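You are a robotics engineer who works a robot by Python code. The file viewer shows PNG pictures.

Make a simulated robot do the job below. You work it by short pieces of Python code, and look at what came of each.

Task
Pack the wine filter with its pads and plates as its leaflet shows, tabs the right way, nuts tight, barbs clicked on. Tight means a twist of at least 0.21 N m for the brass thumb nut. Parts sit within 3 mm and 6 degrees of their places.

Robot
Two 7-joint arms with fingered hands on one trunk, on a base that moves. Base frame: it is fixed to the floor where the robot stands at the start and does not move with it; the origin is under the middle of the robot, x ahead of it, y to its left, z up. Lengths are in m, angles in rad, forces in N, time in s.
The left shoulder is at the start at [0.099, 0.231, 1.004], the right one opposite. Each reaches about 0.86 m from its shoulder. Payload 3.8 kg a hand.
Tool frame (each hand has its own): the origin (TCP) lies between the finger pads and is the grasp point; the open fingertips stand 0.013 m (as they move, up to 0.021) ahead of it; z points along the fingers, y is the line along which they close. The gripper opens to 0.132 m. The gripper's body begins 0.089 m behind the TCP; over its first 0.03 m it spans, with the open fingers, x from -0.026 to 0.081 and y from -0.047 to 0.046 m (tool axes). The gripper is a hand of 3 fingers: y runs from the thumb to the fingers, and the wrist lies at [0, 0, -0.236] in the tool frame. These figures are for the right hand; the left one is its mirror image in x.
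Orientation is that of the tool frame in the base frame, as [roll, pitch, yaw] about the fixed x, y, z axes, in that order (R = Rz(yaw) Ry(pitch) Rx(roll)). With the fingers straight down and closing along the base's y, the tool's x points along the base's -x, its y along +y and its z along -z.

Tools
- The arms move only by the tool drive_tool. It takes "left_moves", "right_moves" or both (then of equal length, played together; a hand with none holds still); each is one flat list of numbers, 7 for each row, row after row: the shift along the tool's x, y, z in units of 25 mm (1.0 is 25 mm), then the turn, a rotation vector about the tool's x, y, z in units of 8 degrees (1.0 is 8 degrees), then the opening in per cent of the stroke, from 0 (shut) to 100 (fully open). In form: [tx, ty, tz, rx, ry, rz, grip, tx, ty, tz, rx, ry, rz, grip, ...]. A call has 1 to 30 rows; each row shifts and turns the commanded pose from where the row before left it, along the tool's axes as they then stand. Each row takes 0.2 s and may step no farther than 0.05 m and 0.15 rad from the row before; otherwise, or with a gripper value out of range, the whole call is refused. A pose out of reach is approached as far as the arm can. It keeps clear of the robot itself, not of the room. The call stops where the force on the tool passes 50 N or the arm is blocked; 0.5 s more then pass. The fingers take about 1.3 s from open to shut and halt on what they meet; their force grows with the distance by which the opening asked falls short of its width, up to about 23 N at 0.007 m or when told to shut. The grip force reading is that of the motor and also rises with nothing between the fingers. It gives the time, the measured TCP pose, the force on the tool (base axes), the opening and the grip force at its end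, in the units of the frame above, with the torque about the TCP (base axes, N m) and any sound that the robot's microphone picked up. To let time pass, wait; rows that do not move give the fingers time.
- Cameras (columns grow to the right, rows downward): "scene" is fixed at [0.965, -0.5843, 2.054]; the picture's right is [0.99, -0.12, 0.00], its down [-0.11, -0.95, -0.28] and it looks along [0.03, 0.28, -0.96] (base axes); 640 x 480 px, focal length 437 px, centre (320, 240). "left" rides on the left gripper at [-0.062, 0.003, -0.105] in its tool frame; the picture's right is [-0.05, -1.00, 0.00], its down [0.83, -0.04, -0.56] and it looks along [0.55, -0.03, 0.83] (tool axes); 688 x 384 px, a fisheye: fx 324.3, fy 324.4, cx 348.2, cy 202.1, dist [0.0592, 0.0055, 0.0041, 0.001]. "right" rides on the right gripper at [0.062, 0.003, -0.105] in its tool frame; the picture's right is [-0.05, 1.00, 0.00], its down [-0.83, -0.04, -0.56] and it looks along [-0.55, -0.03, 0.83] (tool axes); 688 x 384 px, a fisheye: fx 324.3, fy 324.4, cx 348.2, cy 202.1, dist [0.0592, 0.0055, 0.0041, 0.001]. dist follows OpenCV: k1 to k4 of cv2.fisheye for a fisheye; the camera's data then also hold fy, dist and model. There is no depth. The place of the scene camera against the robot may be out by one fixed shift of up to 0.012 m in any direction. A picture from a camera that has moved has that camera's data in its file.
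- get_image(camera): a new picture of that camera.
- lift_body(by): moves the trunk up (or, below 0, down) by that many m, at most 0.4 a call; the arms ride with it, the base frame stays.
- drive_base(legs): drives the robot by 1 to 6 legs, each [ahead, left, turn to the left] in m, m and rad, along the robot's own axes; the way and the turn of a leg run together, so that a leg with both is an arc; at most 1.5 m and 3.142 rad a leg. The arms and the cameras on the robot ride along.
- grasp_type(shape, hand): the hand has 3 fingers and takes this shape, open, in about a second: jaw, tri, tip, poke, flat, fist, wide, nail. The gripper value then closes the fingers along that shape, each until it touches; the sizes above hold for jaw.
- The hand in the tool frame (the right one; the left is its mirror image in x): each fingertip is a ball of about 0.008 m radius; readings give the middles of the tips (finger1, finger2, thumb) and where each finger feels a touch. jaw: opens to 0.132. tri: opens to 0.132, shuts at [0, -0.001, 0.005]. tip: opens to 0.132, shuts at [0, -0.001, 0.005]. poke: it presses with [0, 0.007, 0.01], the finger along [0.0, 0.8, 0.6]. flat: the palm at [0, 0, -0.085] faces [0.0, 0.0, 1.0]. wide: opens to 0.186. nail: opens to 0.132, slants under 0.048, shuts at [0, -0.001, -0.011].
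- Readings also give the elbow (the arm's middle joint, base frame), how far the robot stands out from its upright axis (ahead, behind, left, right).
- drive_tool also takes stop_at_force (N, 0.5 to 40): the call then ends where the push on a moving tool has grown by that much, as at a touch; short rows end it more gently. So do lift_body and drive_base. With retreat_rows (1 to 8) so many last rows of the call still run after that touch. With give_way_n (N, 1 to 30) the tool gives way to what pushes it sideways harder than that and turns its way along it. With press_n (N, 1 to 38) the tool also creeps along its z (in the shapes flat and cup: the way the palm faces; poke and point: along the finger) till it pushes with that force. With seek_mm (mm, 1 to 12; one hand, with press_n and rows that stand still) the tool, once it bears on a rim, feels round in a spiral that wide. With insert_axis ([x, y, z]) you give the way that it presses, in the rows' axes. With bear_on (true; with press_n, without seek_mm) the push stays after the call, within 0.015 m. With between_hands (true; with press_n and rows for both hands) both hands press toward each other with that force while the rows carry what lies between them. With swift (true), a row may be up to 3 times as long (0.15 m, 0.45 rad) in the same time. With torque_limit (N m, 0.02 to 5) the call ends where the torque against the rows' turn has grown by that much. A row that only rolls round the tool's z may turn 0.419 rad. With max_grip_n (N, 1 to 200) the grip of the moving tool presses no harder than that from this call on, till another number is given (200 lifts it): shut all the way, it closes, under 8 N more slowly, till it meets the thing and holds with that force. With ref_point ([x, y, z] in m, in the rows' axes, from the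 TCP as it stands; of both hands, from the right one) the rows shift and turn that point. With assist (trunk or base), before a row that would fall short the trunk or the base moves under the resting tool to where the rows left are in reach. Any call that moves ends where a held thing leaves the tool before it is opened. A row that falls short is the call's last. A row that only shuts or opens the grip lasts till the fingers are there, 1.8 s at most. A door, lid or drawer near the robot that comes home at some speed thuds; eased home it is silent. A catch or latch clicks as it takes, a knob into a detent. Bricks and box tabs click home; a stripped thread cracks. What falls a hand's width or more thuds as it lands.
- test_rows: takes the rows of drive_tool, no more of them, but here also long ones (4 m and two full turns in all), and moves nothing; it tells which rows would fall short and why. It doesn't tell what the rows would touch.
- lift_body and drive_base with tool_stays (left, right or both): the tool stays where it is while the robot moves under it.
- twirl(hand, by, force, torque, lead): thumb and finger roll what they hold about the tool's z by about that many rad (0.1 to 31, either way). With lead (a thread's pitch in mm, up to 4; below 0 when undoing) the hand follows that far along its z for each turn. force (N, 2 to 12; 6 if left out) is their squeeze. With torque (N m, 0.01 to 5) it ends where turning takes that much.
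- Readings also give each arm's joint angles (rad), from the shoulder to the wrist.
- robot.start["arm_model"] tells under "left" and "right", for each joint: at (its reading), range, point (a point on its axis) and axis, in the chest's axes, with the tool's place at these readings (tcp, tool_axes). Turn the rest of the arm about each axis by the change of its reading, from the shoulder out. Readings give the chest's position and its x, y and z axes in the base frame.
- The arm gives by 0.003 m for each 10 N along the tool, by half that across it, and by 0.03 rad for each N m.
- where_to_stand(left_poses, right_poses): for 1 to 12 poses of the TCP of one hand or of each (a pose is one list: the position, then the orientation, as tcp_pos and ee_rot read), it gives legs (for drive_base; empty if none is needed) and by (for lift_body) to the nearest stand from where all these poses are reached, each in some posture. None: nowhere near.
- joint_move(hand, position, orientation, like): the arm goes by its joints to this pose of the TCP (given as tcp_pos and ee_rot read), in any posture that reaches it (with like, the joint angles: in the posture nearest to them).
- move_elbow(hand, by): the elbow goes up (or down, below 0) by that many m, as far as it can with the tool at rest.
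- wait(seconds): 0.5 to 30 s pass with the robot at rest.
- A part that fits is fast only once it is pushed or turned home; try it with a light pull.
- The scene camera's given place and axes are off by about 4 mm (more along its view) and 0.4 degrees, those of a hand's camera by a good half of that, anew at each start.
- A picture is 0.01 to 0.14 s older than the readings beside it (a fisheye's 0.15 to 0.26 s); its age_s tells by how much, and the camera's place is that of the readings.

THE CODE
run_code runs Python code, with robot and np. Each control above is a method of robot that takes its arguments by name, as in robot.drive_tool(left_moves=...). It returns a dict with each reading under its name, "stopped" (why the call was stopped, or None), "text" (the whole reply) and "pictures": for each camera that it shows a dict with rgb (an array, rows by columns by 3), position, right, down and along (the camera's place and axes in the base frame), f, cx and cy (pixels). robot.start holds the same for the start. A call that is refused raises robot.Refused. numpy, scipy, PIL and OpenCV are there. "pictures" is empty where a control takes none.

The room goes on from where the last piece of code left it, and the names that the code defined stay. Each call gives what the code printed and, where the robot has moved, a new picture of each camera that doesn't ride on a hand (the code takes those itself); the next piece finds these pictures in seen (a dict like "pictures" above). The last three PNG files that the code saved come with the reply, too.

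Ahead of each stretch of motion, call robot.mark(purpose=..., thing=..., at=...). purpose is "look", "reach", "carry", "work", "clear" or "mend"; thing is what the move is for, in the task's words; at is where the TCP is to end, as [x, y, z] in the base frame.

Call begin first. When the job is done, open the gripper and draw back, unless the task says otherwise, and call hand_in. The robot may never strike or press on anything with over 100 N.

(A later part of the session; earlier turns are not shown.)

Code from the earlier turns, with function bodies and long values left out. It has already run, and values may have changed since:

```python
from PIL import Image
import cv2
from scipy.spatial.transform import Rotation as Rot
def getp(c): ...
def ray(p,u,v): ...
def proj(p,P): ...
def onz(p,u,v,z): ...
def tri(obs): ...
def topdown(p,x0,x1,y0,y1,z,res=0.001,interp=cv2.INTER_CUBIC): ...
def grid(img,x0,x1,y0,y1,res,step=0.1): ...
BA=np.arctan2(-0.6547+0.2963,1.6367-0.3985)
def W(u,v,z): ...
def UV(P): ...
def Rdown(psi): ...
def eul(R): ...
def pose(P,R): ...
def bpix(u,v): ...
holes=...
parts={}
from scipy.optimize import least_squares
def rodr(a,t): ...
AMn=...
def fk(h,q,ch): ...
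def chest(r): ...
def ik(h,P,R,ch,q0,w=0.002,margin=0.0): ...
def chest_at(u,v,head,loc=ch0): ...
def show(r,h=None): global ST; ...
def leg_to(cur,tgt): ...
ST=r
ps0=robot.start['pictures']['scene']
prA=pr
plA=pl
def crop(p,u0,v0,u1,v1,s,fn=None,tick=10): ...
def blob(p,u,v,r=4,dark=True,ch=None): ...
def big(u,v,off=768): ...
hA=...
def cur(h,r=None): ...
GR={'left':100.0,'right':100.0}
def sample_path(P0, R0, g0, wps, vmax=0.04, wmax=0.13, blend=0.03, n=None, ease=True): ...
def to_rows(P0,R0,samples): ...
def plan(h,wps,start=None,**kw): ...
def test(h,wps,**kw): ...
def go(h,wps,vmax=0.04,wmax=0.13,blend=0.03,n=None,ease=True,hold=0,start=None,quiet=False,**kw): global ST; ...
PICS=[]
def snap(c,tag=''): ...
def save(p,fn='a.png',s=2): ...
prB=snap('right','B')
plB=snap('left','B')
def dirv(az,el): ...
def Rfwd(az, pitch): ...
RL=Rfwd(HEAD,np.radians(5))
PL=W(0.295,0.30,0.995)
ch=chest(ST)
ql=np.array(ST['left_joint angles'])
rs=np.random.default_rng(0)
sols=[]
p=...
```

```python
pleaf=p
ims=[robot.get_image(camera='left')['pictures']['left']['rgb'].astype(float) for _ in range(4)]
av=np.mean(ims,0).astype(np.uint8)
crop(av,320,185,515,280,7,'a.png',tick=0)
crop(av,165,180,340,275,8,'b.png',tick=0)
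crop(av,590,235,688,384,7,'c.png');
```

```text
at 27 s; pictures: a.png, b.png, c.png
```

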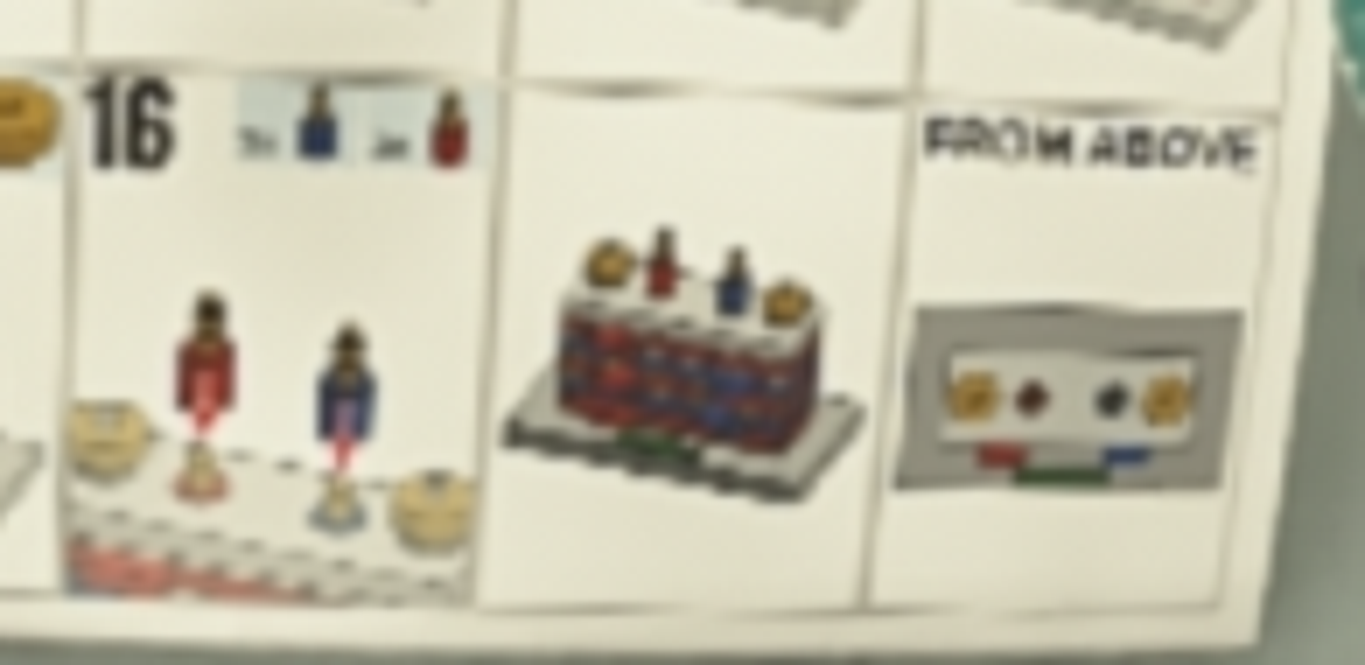

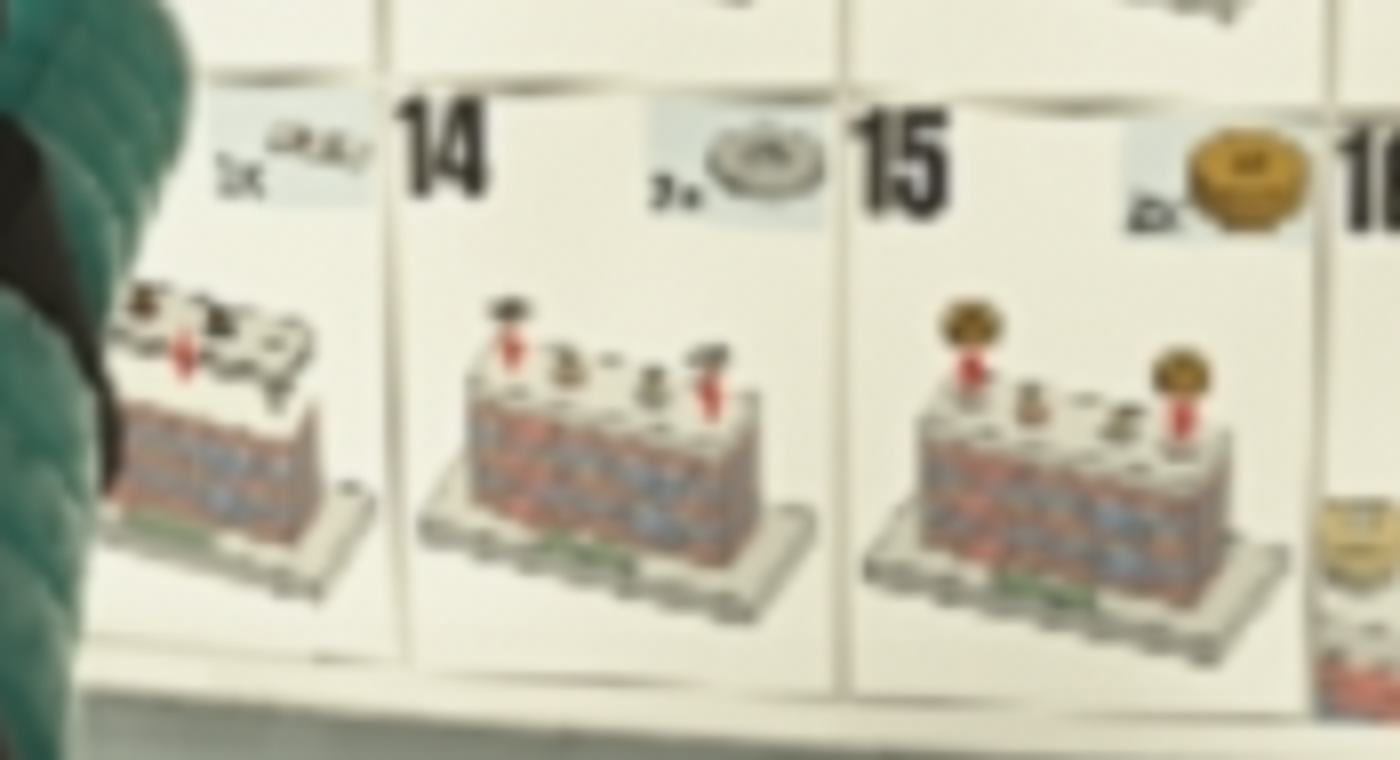

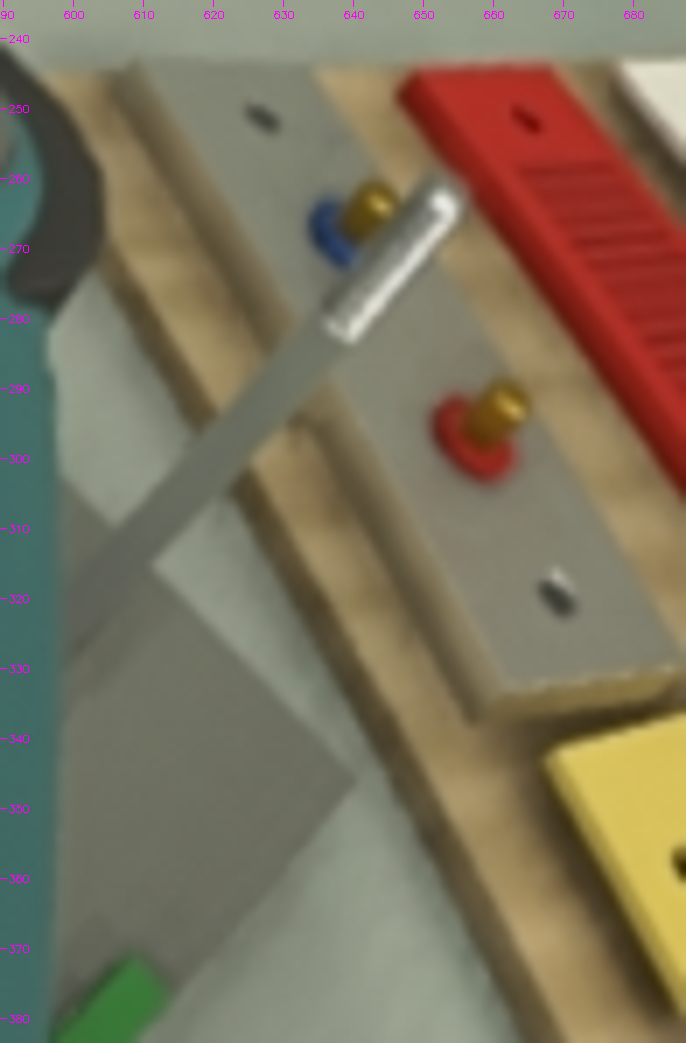

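```python
for p in PICS:
    Rc=np.stack([p['right'],p['down'],p['along']],1)
    print(p['cam'],p['R'].T@(p['position']-p['tcp']),(p['R'].T@Rc).T.ravel())
est={}
for n in hA:
    a=onz(prA,*blob(prA,*big(*hA[n][0]),r=5),0.78); b=onz(prA,*blob(prA,*big(*hA[n][1]),r=5),0.78)
    est[n]=(a,b); print(n,a,b,(a+b)/2-parts[n][0],np.degrees(np.arctan2(*(b-a)[1::-1])))
a,b=est['brown2']; psi=np.arctan2(*(b-a)[1::-1]); C=(a+b)/2
Rg=Rdown(psi); Pg=C+Rg[:,0]*0.005
test('right',[(np.r_[Pg[:2],0.89],Rg,50),(np.r_[Pg[:2],0.78],Rg,50)],blend=0)
```

```text
right [ 0.0629  0.0029 -0.1046] [-0.0507  0.9987 -0.0017 -0.8307 -0.0431 -0.5551 -0.5545 -0.0267  0.8317]
left [-0.0631  0.0044 -0.1047] [-0.0514 -0.9987 -0.0004  0.8312 -0.0425 -0.5545  0.5537 -0.0288  0.8322]
right [ 0.0632  0.0039 -0.105 ] [-0.0522  0.9987 -0.0012 -0.831  -0.0441 -0.5543 -0.5537 -0.028   0.8322]
left [-0.0621  0.0025 -0.1032] [-0.0505 -0.9987  0.0015  0.8298 -0.0428 -0.5564  0.5557 -0.0269  0.8309]
left [-0.0606  0.0047 -0.1043] [-0.0535 -0.9986 -0.0024  0.8298 -0.0431 -0.5564  0.5555 -0.0318  0.831 ]
brown2 [ 1.1679 -0.4124  0.78  ] [ 1.2851 -0.4482  0.78  ] [-0.0111 -0.0061  0.    ] -16.9696953804573
brown1 [ 1.1297 -0.3115  0.78  ] [ 1.2498 -0.3463  0.78  ] [-0.0113 -0.005   0.    ] -16.1556945678892
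yel2 [ 1.157  -0.2313  0.78  ] [ 1.2769 -0.2657  0.78  ] [-0.0112 -0.0048  0.    ] -16.02279255861223
red2 [ 1.3365 -0.2781  0.78  ] [ 1.456  -0.3124  0.78  ] [-0.0106 -0.0066  0.    ] -15.998365340039832
red3 [ 1.4005 -0.3892  0.78  ] [ 1.5182 -0.4285  0.78  ] [-0.0095 -0.0055  0.    ] -18.43974062559649
blue2 [ 1.5656 -0.5364  0.78  ] [ 1.5936 -0.4154  0.78  ] [-0.0095 -0.006   0.    ] 76.98337630739314
white2 [ 1.5143 -0.334   0.78  ] [ 1.6344 -0.3689  0.78  ] [-0.0088 -0.0048  0.    ] -16.18479305867939
red1 [ 1.2803 -0.212   0.78  ] [ 1.3151 -0.0932  0.78  ] [-0.0114 -0.0046  0.    ] 73.6980086685558
19 rows: every row is in reach
right fingertips at the last pose, as now bent (base frame): [[1.232, -0.354, 0.775], [1.255, -0.361, 0.775], [1.2, -0.5, 0.776]]
at 27 s; pictures: scene
```

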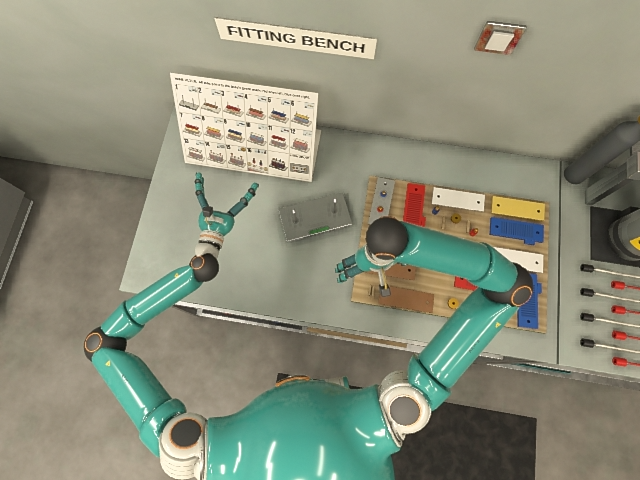

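```python
print(prA['position'],prB['position'],prA['tcp'],prB['tcp'])
RL2=Rfwd(BA+np.radians(45),np.radians(5)); PL2=W(0.405,0.195,0.89)
def plan2(wl,wr,**kw):
    n=max(len(plan('left',wl,**kw)),len(plan('right',wr,**kw)))//7
    return plan('left',wl,n=n,**kw),plan('right',wr,n=n,**kw)
lm,rm=plan2([(PL2,RL2,100)],[(np.r_[Pg[:2],0.89],Rg,52)])
print(len(lm)//7,len(rm)//7)
print(robot.test_rows(left_moves=lm,right_moves=rm)['text'])
q=np.array(ST['left_joint angles']); P0,R0=cur('left')
for s in sample_path(P0,R0,100,[(PL2,RL2,100)]):
    q,e=ik('left',s[0],s[1],chest(ST),q); pts=fk('left',q,chest(ST))[2]; print(np.round(q,2),round(e,4),UV(pts[3]),pts[3][2].round(3))
```

```text
[ 1.1233 -0.5094  1.2104] [ 1.0962 -0.4497  1.2104] [ 1.1258 -0.4467  1.1057] [ 1.0959 -0.3866  1.1053]
17 17
every row is in reach
left fingertips at the last pose, as now bent (base frame): [[0.812, -0.154, 0.901], [0.81, -0.155, 0.877], [0.881, -0.285, 0.889]]
right fingertips at the last pose, as now bent (base frame): [[1.232, -0.354, 0.885], [1.255, -0.361, 0.885], [1.2, -0.5, 0.886]]
[ 1.45  1.06 -0.91  1.98  0.02 -0.8   2.9 ] 0.0 [ 0.0896 -0.164 ] 0.982
[ 1.4   1.1  -0.91  2.01  0.01 -0.68  2.91] 0.0 [ 0.0823 -0.1791] 0.978
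[ 1.35  1.13 -0.91  2.02 -0.01 -0.53  2.91] 0.0 [ 0.0765 -0.1934] 0.974
[ 1.3   1.15 -0.91  2.02 -0.03 -0.38  2.91] 0.0 [ 0.0729 -0.2048] 0.969
[ 1.27  1.16 -0.92  2.   -0.05 -0.22  2.9 ] 0.0 [ 0.0711 -0.2127] 0.964
[ 1.24  1.16 -0.94  1.97 -0.07 -0.07  2.88] 0.0 [ 0.071  -0.2168] 0.96
[ 1.24  1.15 -0.96  1.95 -0.08  0.04  2.87] 0.0 [ 0.072  -0.2172] 0.956
[ 1.24  1.14 -0.97  1.93 -0.09  0.1   2.86] 0.0 [ 0.0728 -0.2165] 0.955
at 27 s; pictures: scene
```

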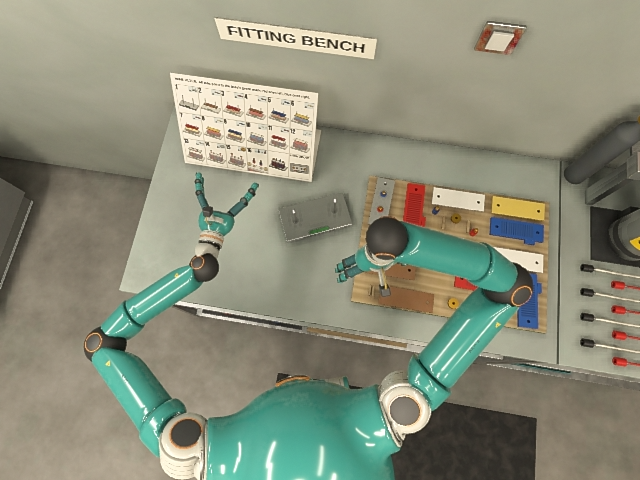

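```python
robot.mark(purpose='reach',thing='first brown pad',at=[float(Pg[0]),float(Pg[1]),0.89])
r=robot.drive_tool(left_moves=lm,right_moves=rm); show(r); GR['right']=52
print(r['right_fingertips'],Pg,r['chest position'])
prC=snap('right','C'); plC=snap('left','C')
save(prC,'a.png'); save(plC,'b.png')
```

```text
stopped=None; clock=30.4; left_tcp_pos=[0.843, -0.2223, 0.8876]; left_ee_rot=[3.107, 1.486, -2.676]; left_contact_force=[0.0, 0.0, 0.0]; left_moment=[0.0, 0.03, -0.01]; left_finger_gap=0.1319; left_grasp_force=0.0; left_joint angles=[1.269, 1.155, -1.025, 1.927, 0.251, 0.108, 2.532]; right_tcp_pos=[1.2218, -0.4274, 0.89]; right_ee_rot=[-3.141, 0.002, 2.843]; right_contact_force=[0.6, -0.7, -0.3]; right_moment=[-0.02, 0.01, 0.01]; right_finger_gap=0.0661; right_grasp_force=0.1; right_joint angles=[1.883, 2.059, -1.304, 2.438, 1.855, -1.426, 1.18]
  extra: {"left joints allow a turn about the tool's z of": [6.283, -1.396], "right joints allow a turn about the tool's z of": [1.745, -4.189]}
[[0.0128, 0.0405, 0.0042], [-0.0119, 0.0392, 0.0053], [-0.0002, -0.0427, 0.0043]] [ 1.2217 -0.4288  0.78  ] [0.8949, -0.7356, 1.0609]
at 30 s; pictures: scene, a.png, b.png
```

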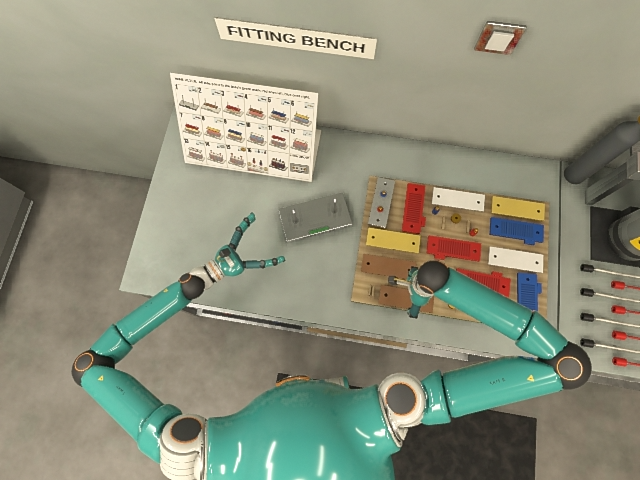

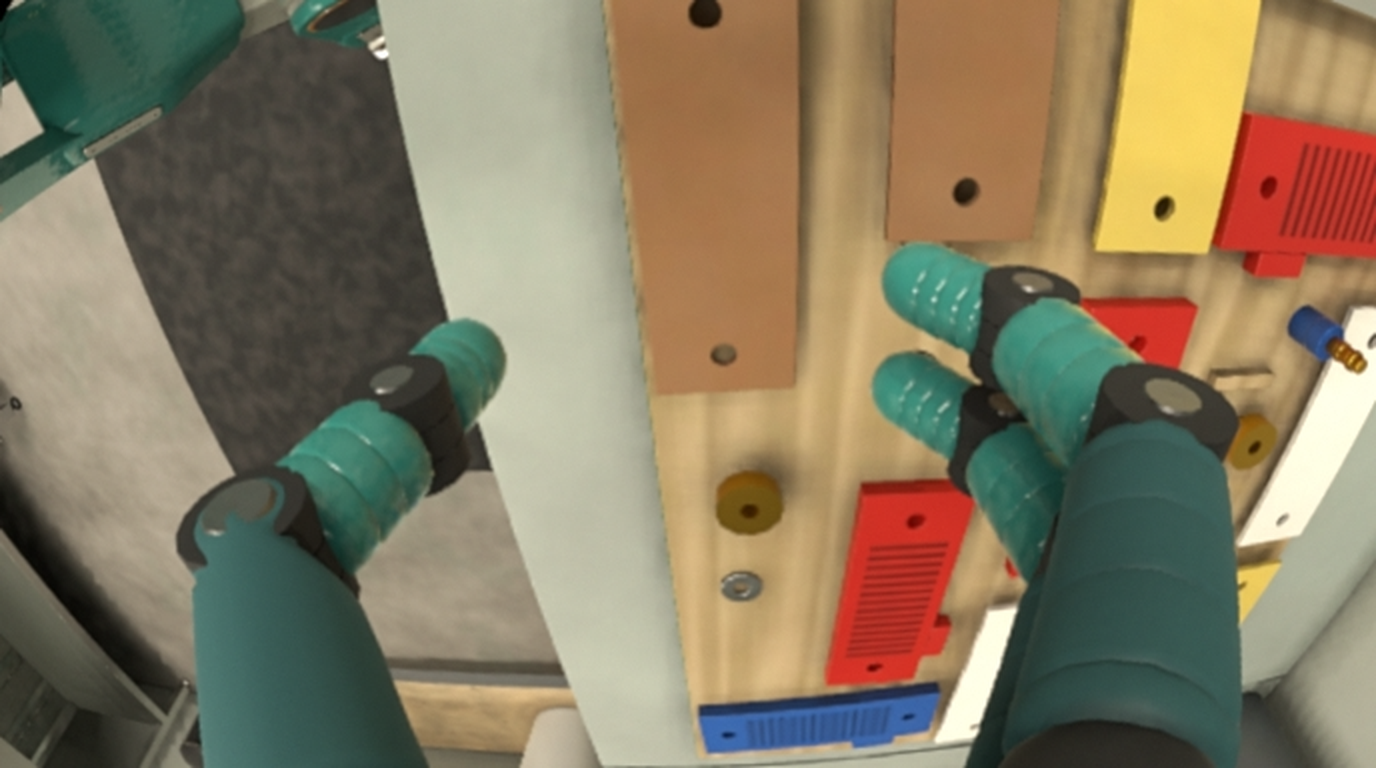

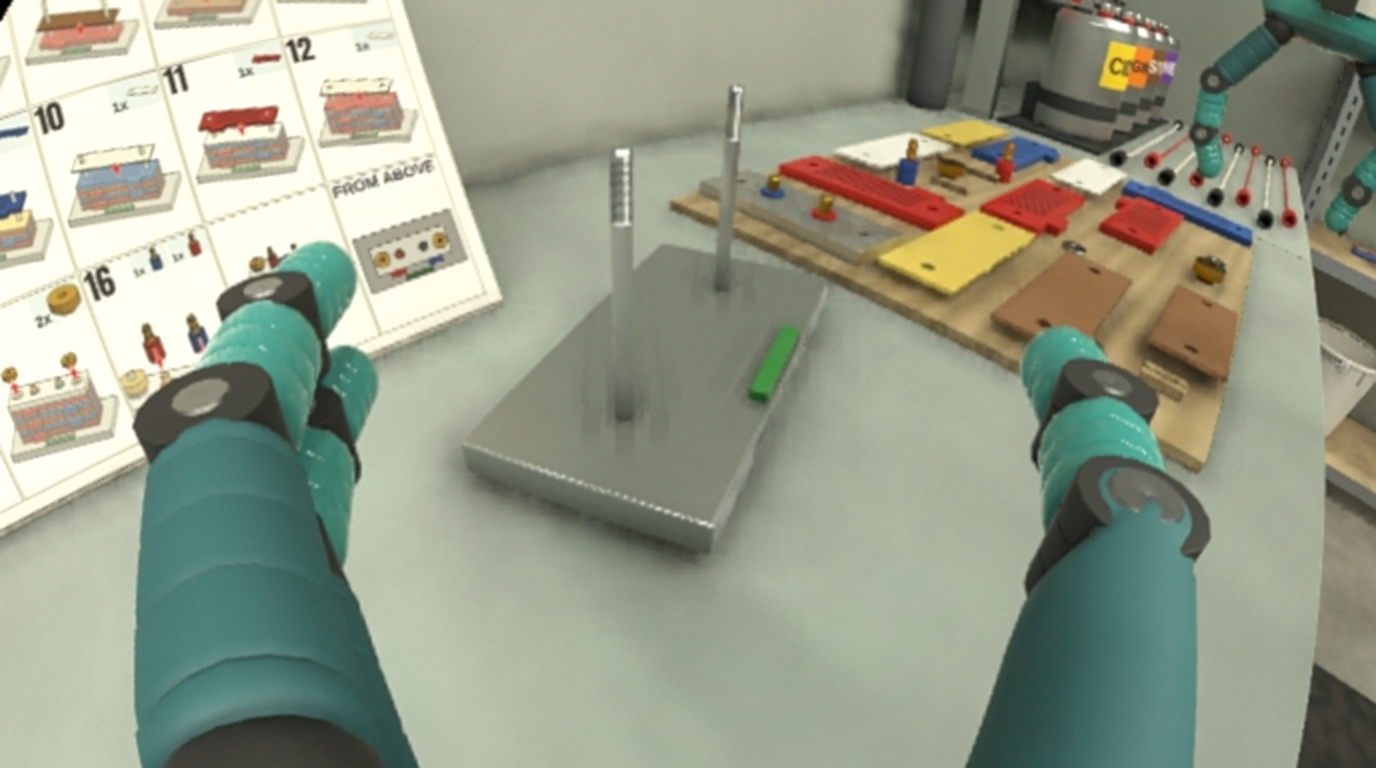

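```python
from scipy import ndimage as ndi
DEL={'left':np.zeros(6),'right':np.zeros(6),'scene':np.zeros(6)}
ps0['cam']='scene'; ps0['tag']='S'
def corr(p,d=None):
    d=DEL[p['cam']] if d is None else d
    Rc=np.stack([p['right'],p['down'],p['along']],1); U_,_,Vt=np.linalg.svd(Rc); Rc=U_@Vt
    Rn=Rc@Rot.from_rotvec(d[3:]).as_matrix(); q=dict(p)
    q['position']=p['position']+Rc@d[:3]; q['right'],q['down'],q['along']=Rn.T; return q
def samp(p,uv):
    uv=np.asarray(uv); im=p['rgb'].astype(np.float32)
    return np.stack([ndi.map_coordinates(im[...,c],[uv[...,1],uv[...,0]],order=1,mode='nearest') for c in range(3)],-1)
def fit_hole(pc,X,rad=0.004,search=0.004,R=np.eye(3)):
    # outer edge of a round hole in a plain face; returns centre, radius, rms, number of rays
    X=np.array(X,float); e1,e2=R[:,0],R[:,1]
    ang=np.linspace(0,2*np.pi,36,endpoint=False); D=np.outer(np.cos(ang),e1)+np.outer(np.sin(ang),e2)
    if search>0:
        best=None; g=np.arange(-search,search+1e-9,0.0005)
        for dx in g:
            C=X+dx*e1+np.outer(g,e2)
            o=samp(pc,proj(pc,C[:,None]+D[None,::2]*(rad+0.002))); i=samp(pc,proj(pc,C[:,None]+D[None,::2]*(rad*0.6)))
            m=np.median(o,1,keepdims=True)
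            sc=np.linalg.norm(i-m,axis=2).mean(1)-1.0*np.linalg.norm(o-m,axis=2).mean(1)
            k=sc.argmax()
            if best is None or sc[k]>best[0]: best=(sc[k],C[k])
        X=best[1]
    rr=np.arange(rad+0.0032,0.0005,-0.00005)
    for it in range(3):
        uv=proj(pc,X+D[:,None]*rr[None,:,None]); s=samp(pc,uv)
        ok=(uv[...,0].min(1)>0)&(uv[...,0].max(1)<pc['rgb'].shape[1]-1)&(uv[...,1].min(1)>0)&(uv[...,1].max(1)<pc['rgb'].shape[0]-1)
        if ok.sum()<12: return None
        bg=np.median(s[ok,:12].reshape(-1,3),0); d=np.linalg.norm(s-bg,axis=2); pts=[]
        for k in range(36):
            if not ok[k]: continue
            inner=d[k][(rr<rad)&(rr>rad*0.35)].max()
            if inner<20 or d[k][:8].mean()>0.35*inner: continue
            j=np.argmax(d[k]>0.5*inner); pts.append([rr[j]*np.cos(ang[k]),rr[j]*np.sin(ang[k])])
        if len(pts)<12: return None
        pts=np.array(pts)
        f=least_squares(lambda x:np.r_[np.linalg.norm(pts-x[:2],axis=1)-x[2],0.3*(x[2]-rad)]*1000,[0,0,rad],loss='soft_l1',f_scale=0.15)
        X=X+f.x[0]*e1+f.x[1]*e2
    return X,f.x[2],np.sqrt(np.mean(f.fun[:-1]**2)),len(pts)
PTS={}
for n in holes:
    for i in (0,1): PTS[f'{n}_{i}']=onz(ps0,*bpix(*holes[n][i]),0.78)+[-0.0105,-0.0055,0]
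def tiles(items,fn,cols=12,S=110):
    rows=[];row=[]
    for t in items:
        row.append(t)
        if len(row)==cols: rows.append(np.hstack(row)); row=[]
    if row: rows.append(np.hstack(row+[np.zeros_like(row[0])]*(cols-len(row))))
    Image.fromarray(np.vstack(rows)).save(fn)
def tile(pc,X,half=0.011,S=110,rad=None,label=''):
    t=topdown(pc,X[0]-half,X[0]+half,X[1]-half,X[1]+half,X[2],2*half/S)[:S,:S].copy()
    if rad: cv2.circle(t,(S//2,S//2),int(round(rad/(2*half)*S)),(0,255,0),1)
    cv2.putText(t,label,(1,10),0,0.35,(255,0,255),1); return t
cand=[];T=[]
for p in (prA,prB,prC):
    pc=corr(p)
    for k,X in PTS.items():
        uv=proj(pc,X)
        if not(3<uv[0]<684 and 2<uv[1]<381): continue
        f=fit_hole(pc,X,search=0.006)
        if f is None: continue
        cand.append((p,k,proj(pc,f[0]),f)); T.append(tile(pc,f[0],rad=f[1],label=f"{len(cand)-1} {p['tag']} {k}"))
tiles(T,'a.png'); print([(i,round(c[3][1]*1000,1),round(c[3][2],2),c[3][3]) for i,c in enumerate(cand)])
```

```text
[(0, np.float64(3.9), np.float64(0.33), 33), (1, np.float64(3.6), np.float64(0.24), 36), (2, np.float64(4.4), np.float64(0.24), 36), (3, np.float64(4.1), np.float64(0.15), 36), (4, np.float64(3.9), np.float64(0.11), 36), (5, np.float64(4.2), np.float64(0.22), 36), (6, np.float64(4.0), np.float64(0.25), 36), (7, np.float64(4.0), np.float64(0.08), 36), (8, np.float64(4.0), np.float64(0.12), 36), (9, np.float64(4.2), np.float64(0.12), 36), (10, np.float64(4.1), np.float64(0.12), 36), (11, np.float64(4.0), np.float64(0.11), 36), (12, np.float64(4.1), np.float64(0.14), 36), (13, np.float64(4.4), np.float64(0.14), 36), (14, np.float64(4.2), np.float64(0.12), 36), (15, np.float64(4.1), np.float64(0.12), 36), (16, np.float64(4.0), np.float64(0.14), 36), (17, np.float64(4.1), np.float64(0.15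), 36), (18, np.float64(4.1), np.float64(0.11), 36), (19, np.float64(4.4), np.float64(0.19), 36), (20, np.float64(4.6), np.float64(0.16), 36), (21, np.float64(3.8), np.float64(0.18), 33), (22, np.float64(3.5), np.float64(0.33), 34), (23, np.float64(4.0), np.float64(0.2), 36), (24, np.float64(4.1), np.float64(0.14), 36), (25, np.float64(4.0), np.float64(0.1), 36), (26, np.float64(4.1), np.float64(0.15), 36), (27, np.float64(4.1), np.float64(0.24), 36), (28, np.float64(4.2), np.float64(0.16), 36), (29, np.float64(4.0), np.float64(0.24), 36), (30, np.float64(4.0), np.float64(0.1), 36), (31, np.float64(4.1), np.float64(0.2), 36), (32, np.float64(4.0), np.float64(0.19), 36), (33, np.float64(4.1), np.float64(0.24), 36), (34, np.float64(4.1), np.float64(0.16), 36), (35, np.float64(4.1), np.float64(0.15), 36), (36, np.float64(4.6), np.float64(0.1), 36), (37, np.float64(4.1), np.float64(0.11), 36), (38, np.float64(4.1), np.float64(0.16), 36), (39, np.float64(4.1), np.float64(0.19), 36), (40, np.float64(4.0), np.float64(0.19), 36), (41, np.float64(4.4), np.float64(0.09), 36), (42, np.float64(4.8), np.float64(0.2), 36), (43, np.float64(4.5), np.float64(0.11), 36), (44, np.float64(4.5), np.float64(0.15), 36), (45, np.float64(4.6), np.float64(0.15), 36), (46, np.float64(3.4), np.float64(0.51), 18), (47, np.float64(4.1), np.float64(0.25), 21), (48, np.float64(4.7), np.float64(0.2), 36), (49, np.float64(4.3), np.float64(0.17), 36), (50, np.float64(4.1), np.float64(0.24), 36), (51, np.float64(4.1), np.float64(0.21), 36), (52, np.float64(4.1), np.float64(0.22), 36), (53, np.float64(4.9), np.float64(0.11), 25), (54, np.float64(4.8), np.float64(0.12), 36)]
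at 30 s; pictures: a.png
```

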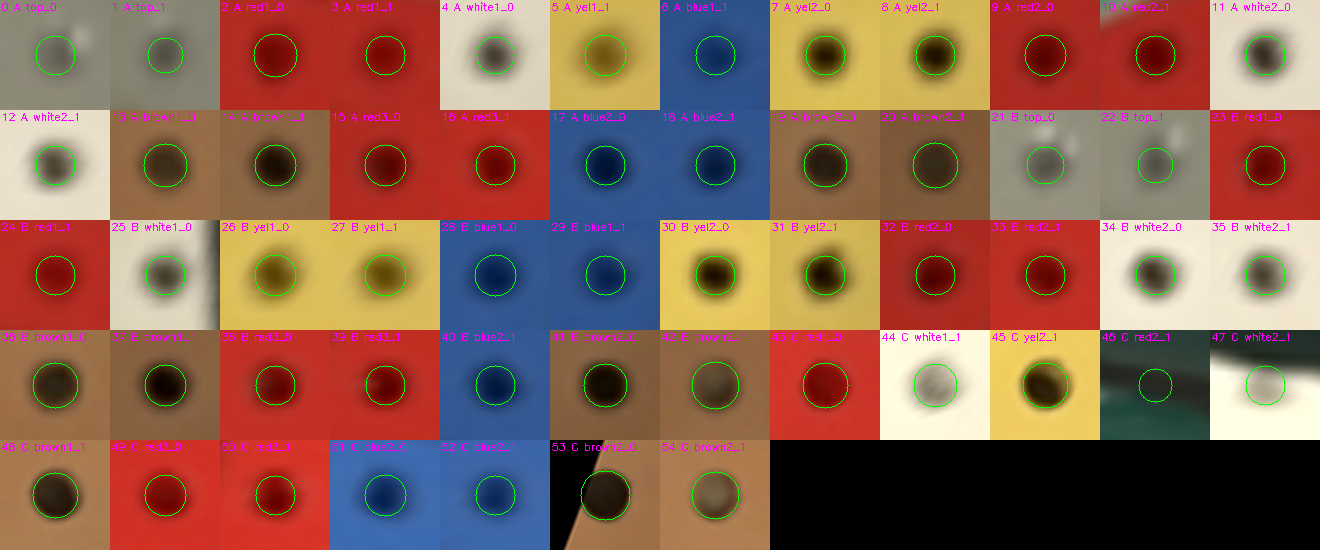

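```python
OBS=[]
for i,(p,k,uv,f) in enumerate(cand):
    if i in (46,47): continue
    OBS.append((p,k,uv,0.8 if k.startswith('top') else 0.3))
for n in holes:
    for i in (0,1): OBS.append((ps0,f'{n}_{i}',np.array(blob(ps0,*bpix(*holes[n][i]),r=3)),0.4))
DIST=[(f'{n}_0',f'{n}_1') for n in holes]
SPAN=0.125
def BAfit(verbose=True):
    global SPAN
    keys=sorted({o[1] for o in OBS}); idx={k:i for i,k in enumerate(keys)}
    pics=[]
    for o in OBS:
        if not any(o[0] is q for q in pics): pics.append(o[0])
    grp=[(p,[o for o in OBS if o[0] is p]) for p in pics]
    grp=[(p,np.array([idx[o[1]] for o in g]),np.array([o[2] for o in g]),np.array([o[3] for o in g]),g) for p,g in grp]
    cams=['right','left','scene']; sig={'right':[.002]*3+[.004]*3,'left':[.002]*3+[.004]*3,'scene':[.009]*3+[.007]*3}
    x0=np.r_[np.concatenate([DEL[c] for c in cams]),SPAN,np.concatenate([PTS[k] for k in keys])]
    def f(x):
        X=x[19:].reshape(-1,3); res=[]
        for p,ii,uv,s,g in grp:
            j=cams.index(p['cam']); res.append(((proj(corr(p,x[6*j:6*j+6]),X[ii])-uv)/s[:,None]).ravel())
        for j,c in enumerate(cams): res.append(x[6*j:6*j+6]/sig[c])
        for a,b in DIST:
            if a in idx and b in idx:
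                d=X[idx[a]]-X[idx[b]]; res.append([(np.linalg.norm(d)-x[18])/0.0001,d[2]/(0.003 if a.startswith('brown2') else 0.0004)])
        for a,b in VERT:
            if a in idx and b in idx: res.append((X[idx[a]]-X[idx[b]])[:2]/0.00015)
        res.append(((X-x0[19:].reshape(-1,3))/0.05).ravel())
        return np.concatenate(res)
    s=least_squares(f,x0,loss='soft_l1',f_scale=1.5,x_scale=0.001)
    x=s.x; sd=np.sqrt(np.diag(np.linalg.pinv(s.jac.T@s.jac)))
    for j,c in enumerate(cams):
        DEL[c]=x[6*j:6*j+6]; print(c,np.round(DEL[c]*1000,2),'+-',np.round(sd[6*j:6*j+6]*1000,2))
    SPAN=x[18]; print('span',SPAN)
    for k in keys: PTS[k]=x[19+3*idx[k]:22+3*idx[k]]
    for p,ii,uv,sg,g in grp:
        e=proj(corr(p),np.array([PTS[o[1]] for o in g]))-uv
        print(p['cam'],p['tag'],len(g),'rms',np.sqrt((e**2).mean()).round(2),[(o[1],np.round(ee,1).tolist()) for o,ee in zip(g,e) if np.linalg.norm(ee)>3*o[3]])
    if verbose:
        for k in keys: print(k,PTS[k],np.round(sd[19+3*idx[k]:22+3*idx[k]]*1000,1))
VERT=[]
BAfit()
crop(plC,290,30,390,225,7,'a.png')
crop(prB,340,140,520,290,7,'b.png')
crop(plC,480,100,640,215,8,'c.png');
```

```text
right [  5.75   0.82   1.12 -10.91 -16.08  -0.05] +- [0.75 1.24 1.79 1.26 2.28 2.29]
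left [-0. -0. -0.  0.  0. -0.] +- [2. 2. 2. 4. 4. 4.]
scene [-14.52  -1.59 -39.56   4.2   -0.13   7.43] +- [6.52 6.07 5.25 4.33 4.9  3.03]
span 0.12846739229198528
right A 21 rms 0.36 [('brown2_0', [0.3, 0.9])]
right B 22 rms 0.34 [('red3_1', [-0.3, -0.9]), ('brown2_1', [-0.6, -1.1])]
right C 10 rms 0.3 []
scene S 24 rms 0.15 []
blue1_0 [ 1.555  -0.2317  0.7748] [2.3 1.5 2.8]
blue1_1 [ 1.6781 -0.2685  0.7749] [2.5 1.7 2.8]
blue2_0 [ 1.5777 -0.5353  0.7744] [1.7 1.2 2.4]
blue2_1 [ 1.6081 -0.4105  0.7742] [1.9 1.3 2.4]
brown1_0 [ 1.1328 -0.299   0.7692] [0.7 0.9 2.9]
brown1_1 [ 1.2562 -0.3347  0.7693] [0.9 0.7 2.8]
brown2_0 [ 1.1699 -0.4032  0.7711] [0.4 0.4 3.5]
brown2_1 [ 1.2928 -0.4406  0.7668] [0.7 0.5 2.4]
red1_0 [ 1.2884 -0.1972  0.7713] [1.2 1.5 2.7]
red1_1 [ 1.3262 -0.0744  0.7714] [1.6 1.7 2.7]
red2_0 [ 1.3468 -0.2655  0.7702] [1.4 1.1 2.8]
red2_1 [ 1.4701 -0.3016  0.7703] [1.6 1.2 2.7]
red3_0 [ 1.409  -0.3819  0.7733] [1.2 0.8 2.4]
red3_1 [ 1.5306 -0.4234  0.7733] [1.5 1.1 2.4]
top_0 [ 1.1854 -0.1629  0.7701] [1.4 2.3 3.9]
top_1 [ 1.2302 -0.0425  0.7701] [1.7 2.5 3.8]
white1_0 [ 1.3951 -0.1055  0.7709] [1.9 1.8 2.6]
white1_1 [ 1.5178 -0.1435  0.7709] [2.1 1.7 2.6]
white2_0 [ 1.5264 -0.3266  0.7759] [1.9 1.2 2.7]
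white2_1 [ 1.6497 -0.3629  0.776 ] [2.1 1.5 2.7]
yel1_0 [ 1.5749 -0.1631  0.7775] [2.4 1.7 2.8]
yel1_1 [ 1.6982 -0.1992  0.7776] [2.7 1.9 2.8]
yel2_0 [ 1.1611 -0.2171  0.771 ] [0.9 1.1 2.7]
yel2_1 [ 1.2846 -0.2524  0.771 ] [1.1 1.1 2.7]
at 30 s; pictures: a.png, b.png, c.png
```

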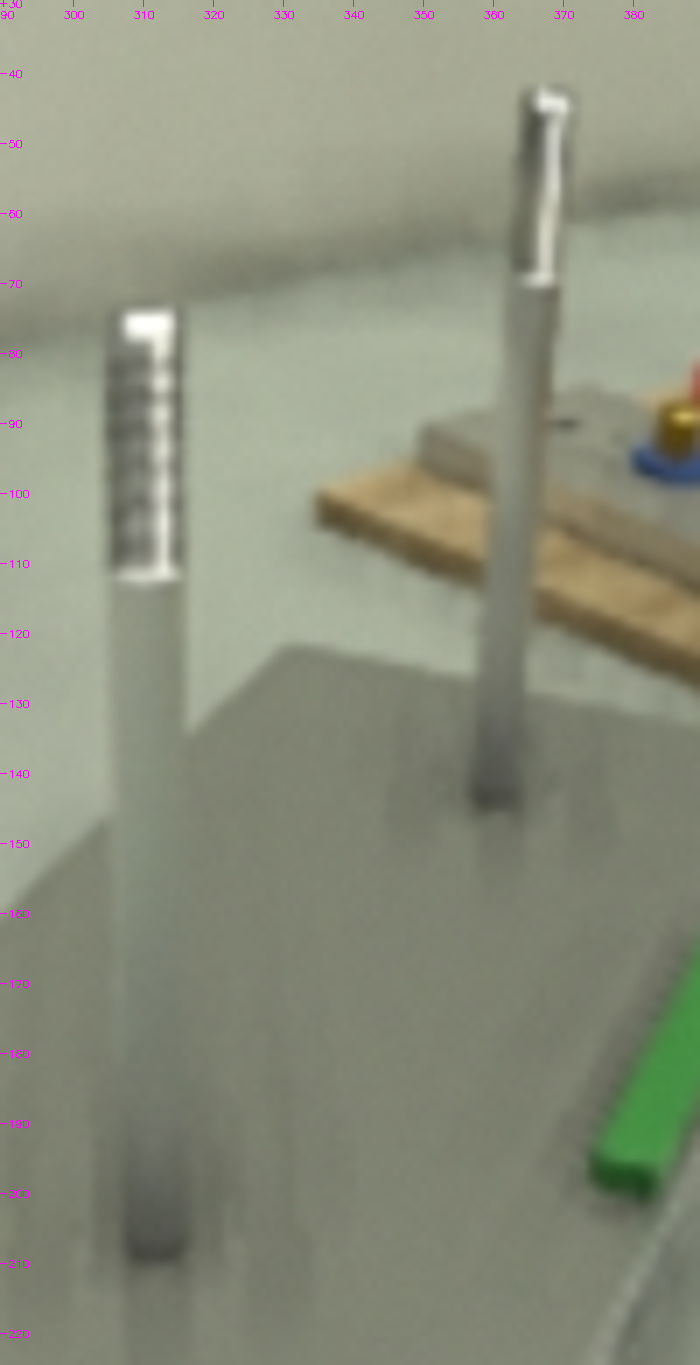

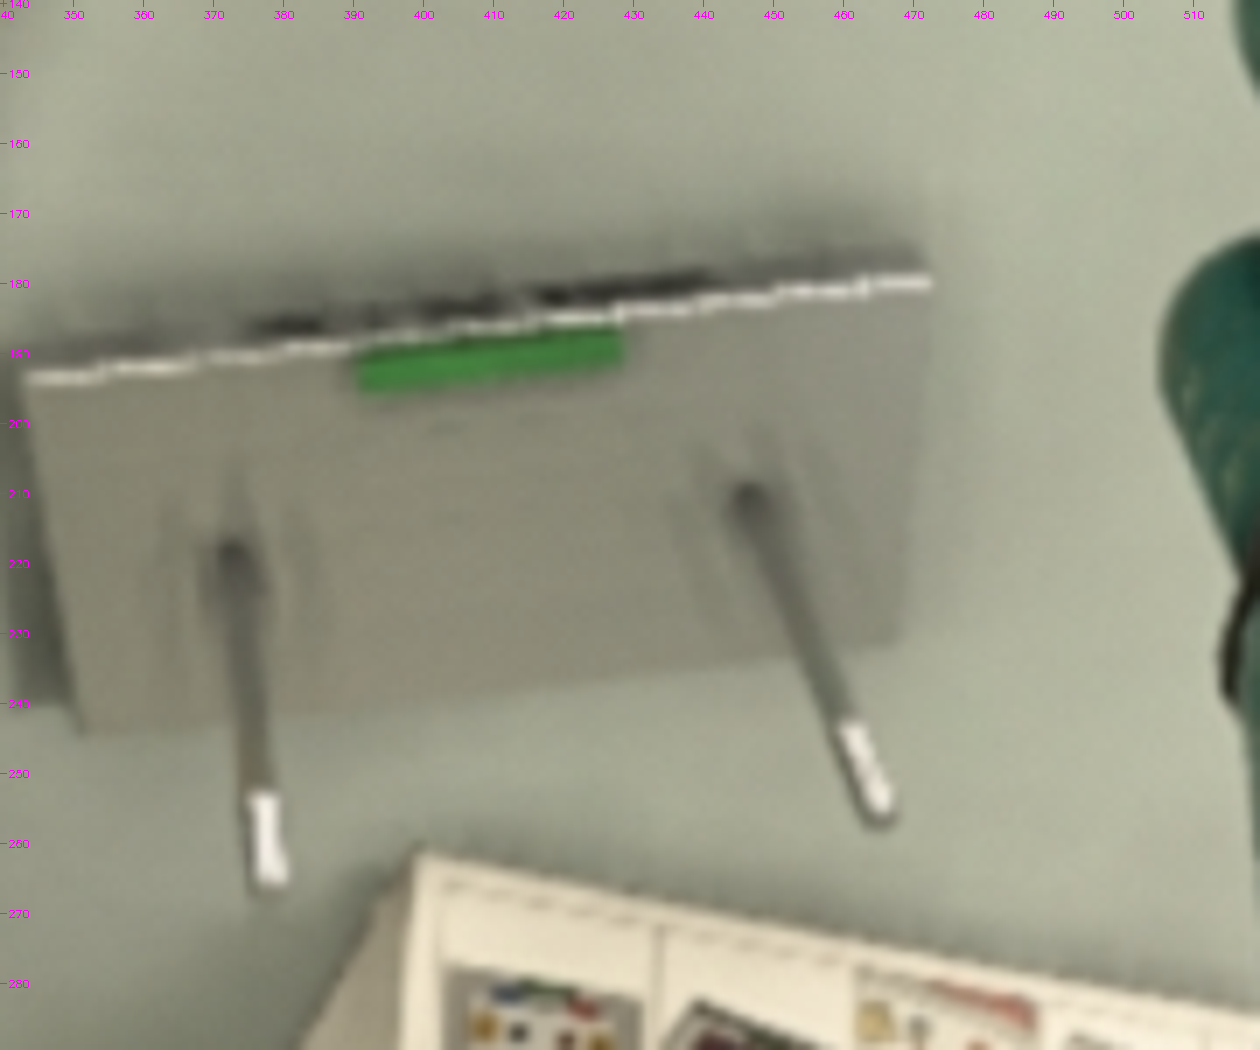

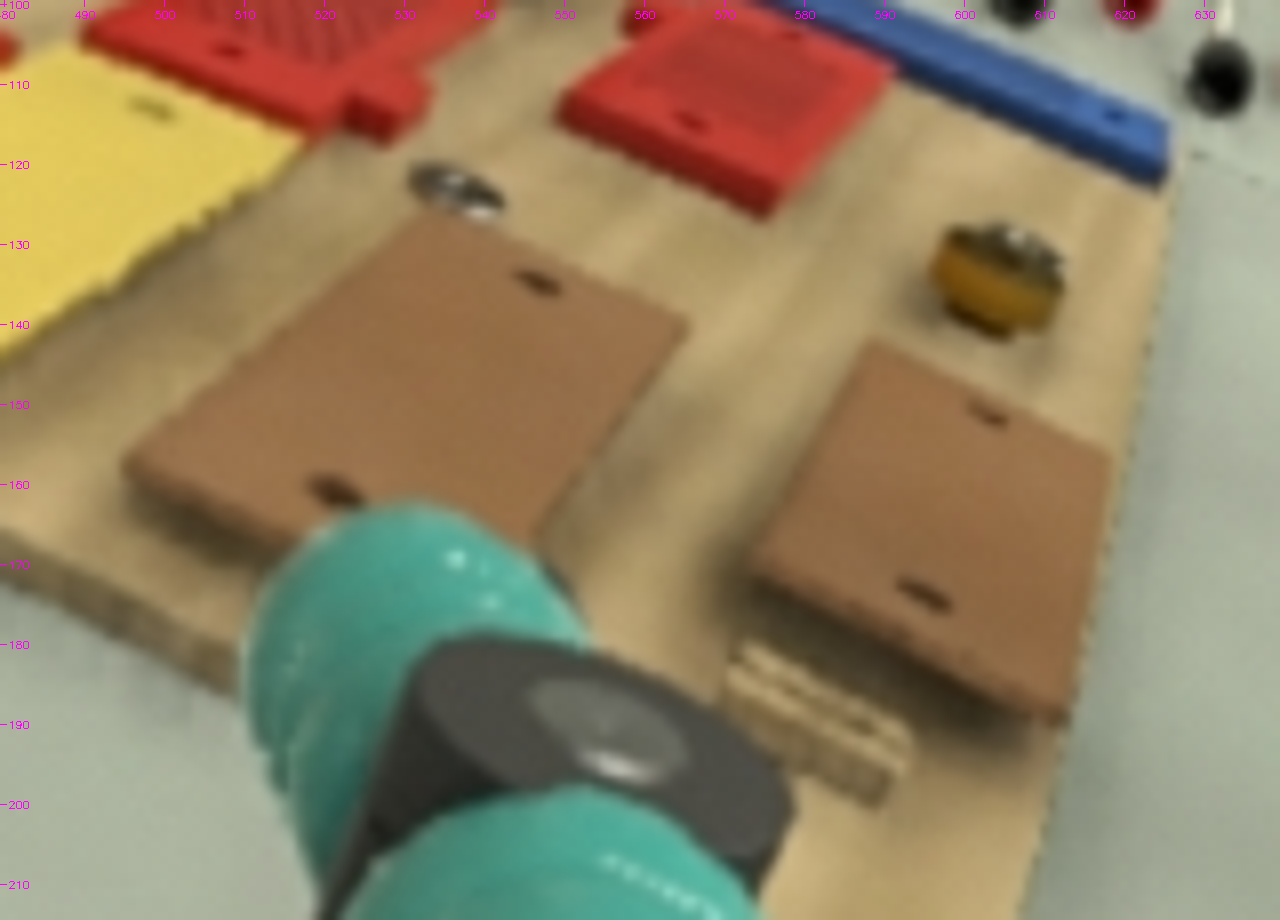

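```python
for p in (prA,prB,prC,plA,plB):
    print(p['cam'],p['tag'],p['position'],p['right'],p['down'],p['along'],p['tcp'])
q=robot.get_image(camera='right'); print(q['text']); print(q['pictures']['right']['position'],q['pictures']['right']['along'])
for p in PICS:
    Rc=np.stack([p['right'],p['down'],p['along']],1)
    print(p['cam'],p['R'].T@(p['position']-p['tcp']),(p['R'].T@Rc).T.ravel())
```

```text
right A [ 1.1233 -0.5094  1.2104] [-0.9991  0.0429  0.001 ] [0.0363 0.8321 0.5535] [ 0.0229  0.553  -0.8328] [ 1.1258 -0.4467  1.1057]
right B [ 1.0962 -0.4497  1.2104] [-0.9999 -0.0156  0.0005] [-0.0127  0.8332  0.5527] [-0.009   0.5527 -0.8333] [ 1.0959 -0.3866  1.1053]
right C [ 1.1651 -0.4071  0.9939] [0.3429 0.9394 0.0002] [ 0.7811 -0.2852  0.5555] [ 0.522  -0.1904 -0.8315] [ 1.2218 -0.4274  0.89  ]
left A [ 0.7188 -0.289   1.2457] [ 0.9983  0.0582 -0.0002] [ 0.0485 -0.8303  0.5553] [ 0.0321 -0.5543 -0.8317] [ 0.7236 -0.3522  1.1411]
left B [ 0.682  -0.2535  1.2441] [ 0.9931  0.117  -0.001 ] [ 0.0977 -0.824   0.5581] [ 0.0645 -0.5543 -0.8298] [ 0.6887 -0.3155  1.141 ]
taken
[ 1.1651 -0.4071  0.9939] [ 0.522  -0.1904 -0.8315]
right [ 0.0629  0.0029 -0.1046] [-0.0507  0.9987 -0.0017 -0.8307 -0.0431 -0.5551 -0.5545 -0.0267  0.8317]
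left [-0.0631  0.0044 -0.1047] [-0.0514 -0.9987 -0.0004  0.8312 -0.0425 -0.5545  0.5537 -0.0288  0.8322]
right [ 0.0632  0.0039 -0.105 ] [-0.0522  0.9987 -0.0012 -0.831  -0.0441 -0.5543 -0.5537 -0.028   0.8322]
left [-0.0621  0.0025 -0.1032] [-0.0505 -0.9987  0.0015  0.8298 -0.0428 -0.5564  0.5557 -0.0269  0.8309]
left [-0.0606  0.0047 -0.1043] [-0.0535 -0.9986 -0.0024  0.8298 -0.0431 -0.5564  0.5555 -0.0318  0.831 ]
right [ 0.06    0.0027 -0.104 ] [-0.0514  0.9987 -0.0007 -0.8315 -0.0431 -0.5538 -0.5532 -0.0279  0.8326]
left [-0.0629  0.0047 -0.1055] [-0.0503 -0.9987 -0.0031  0.8305 -0.0402 -0.5556  0.5547 -0.0303  0.8315]
at 30 s; pictures: none, as the robot has not moved
```

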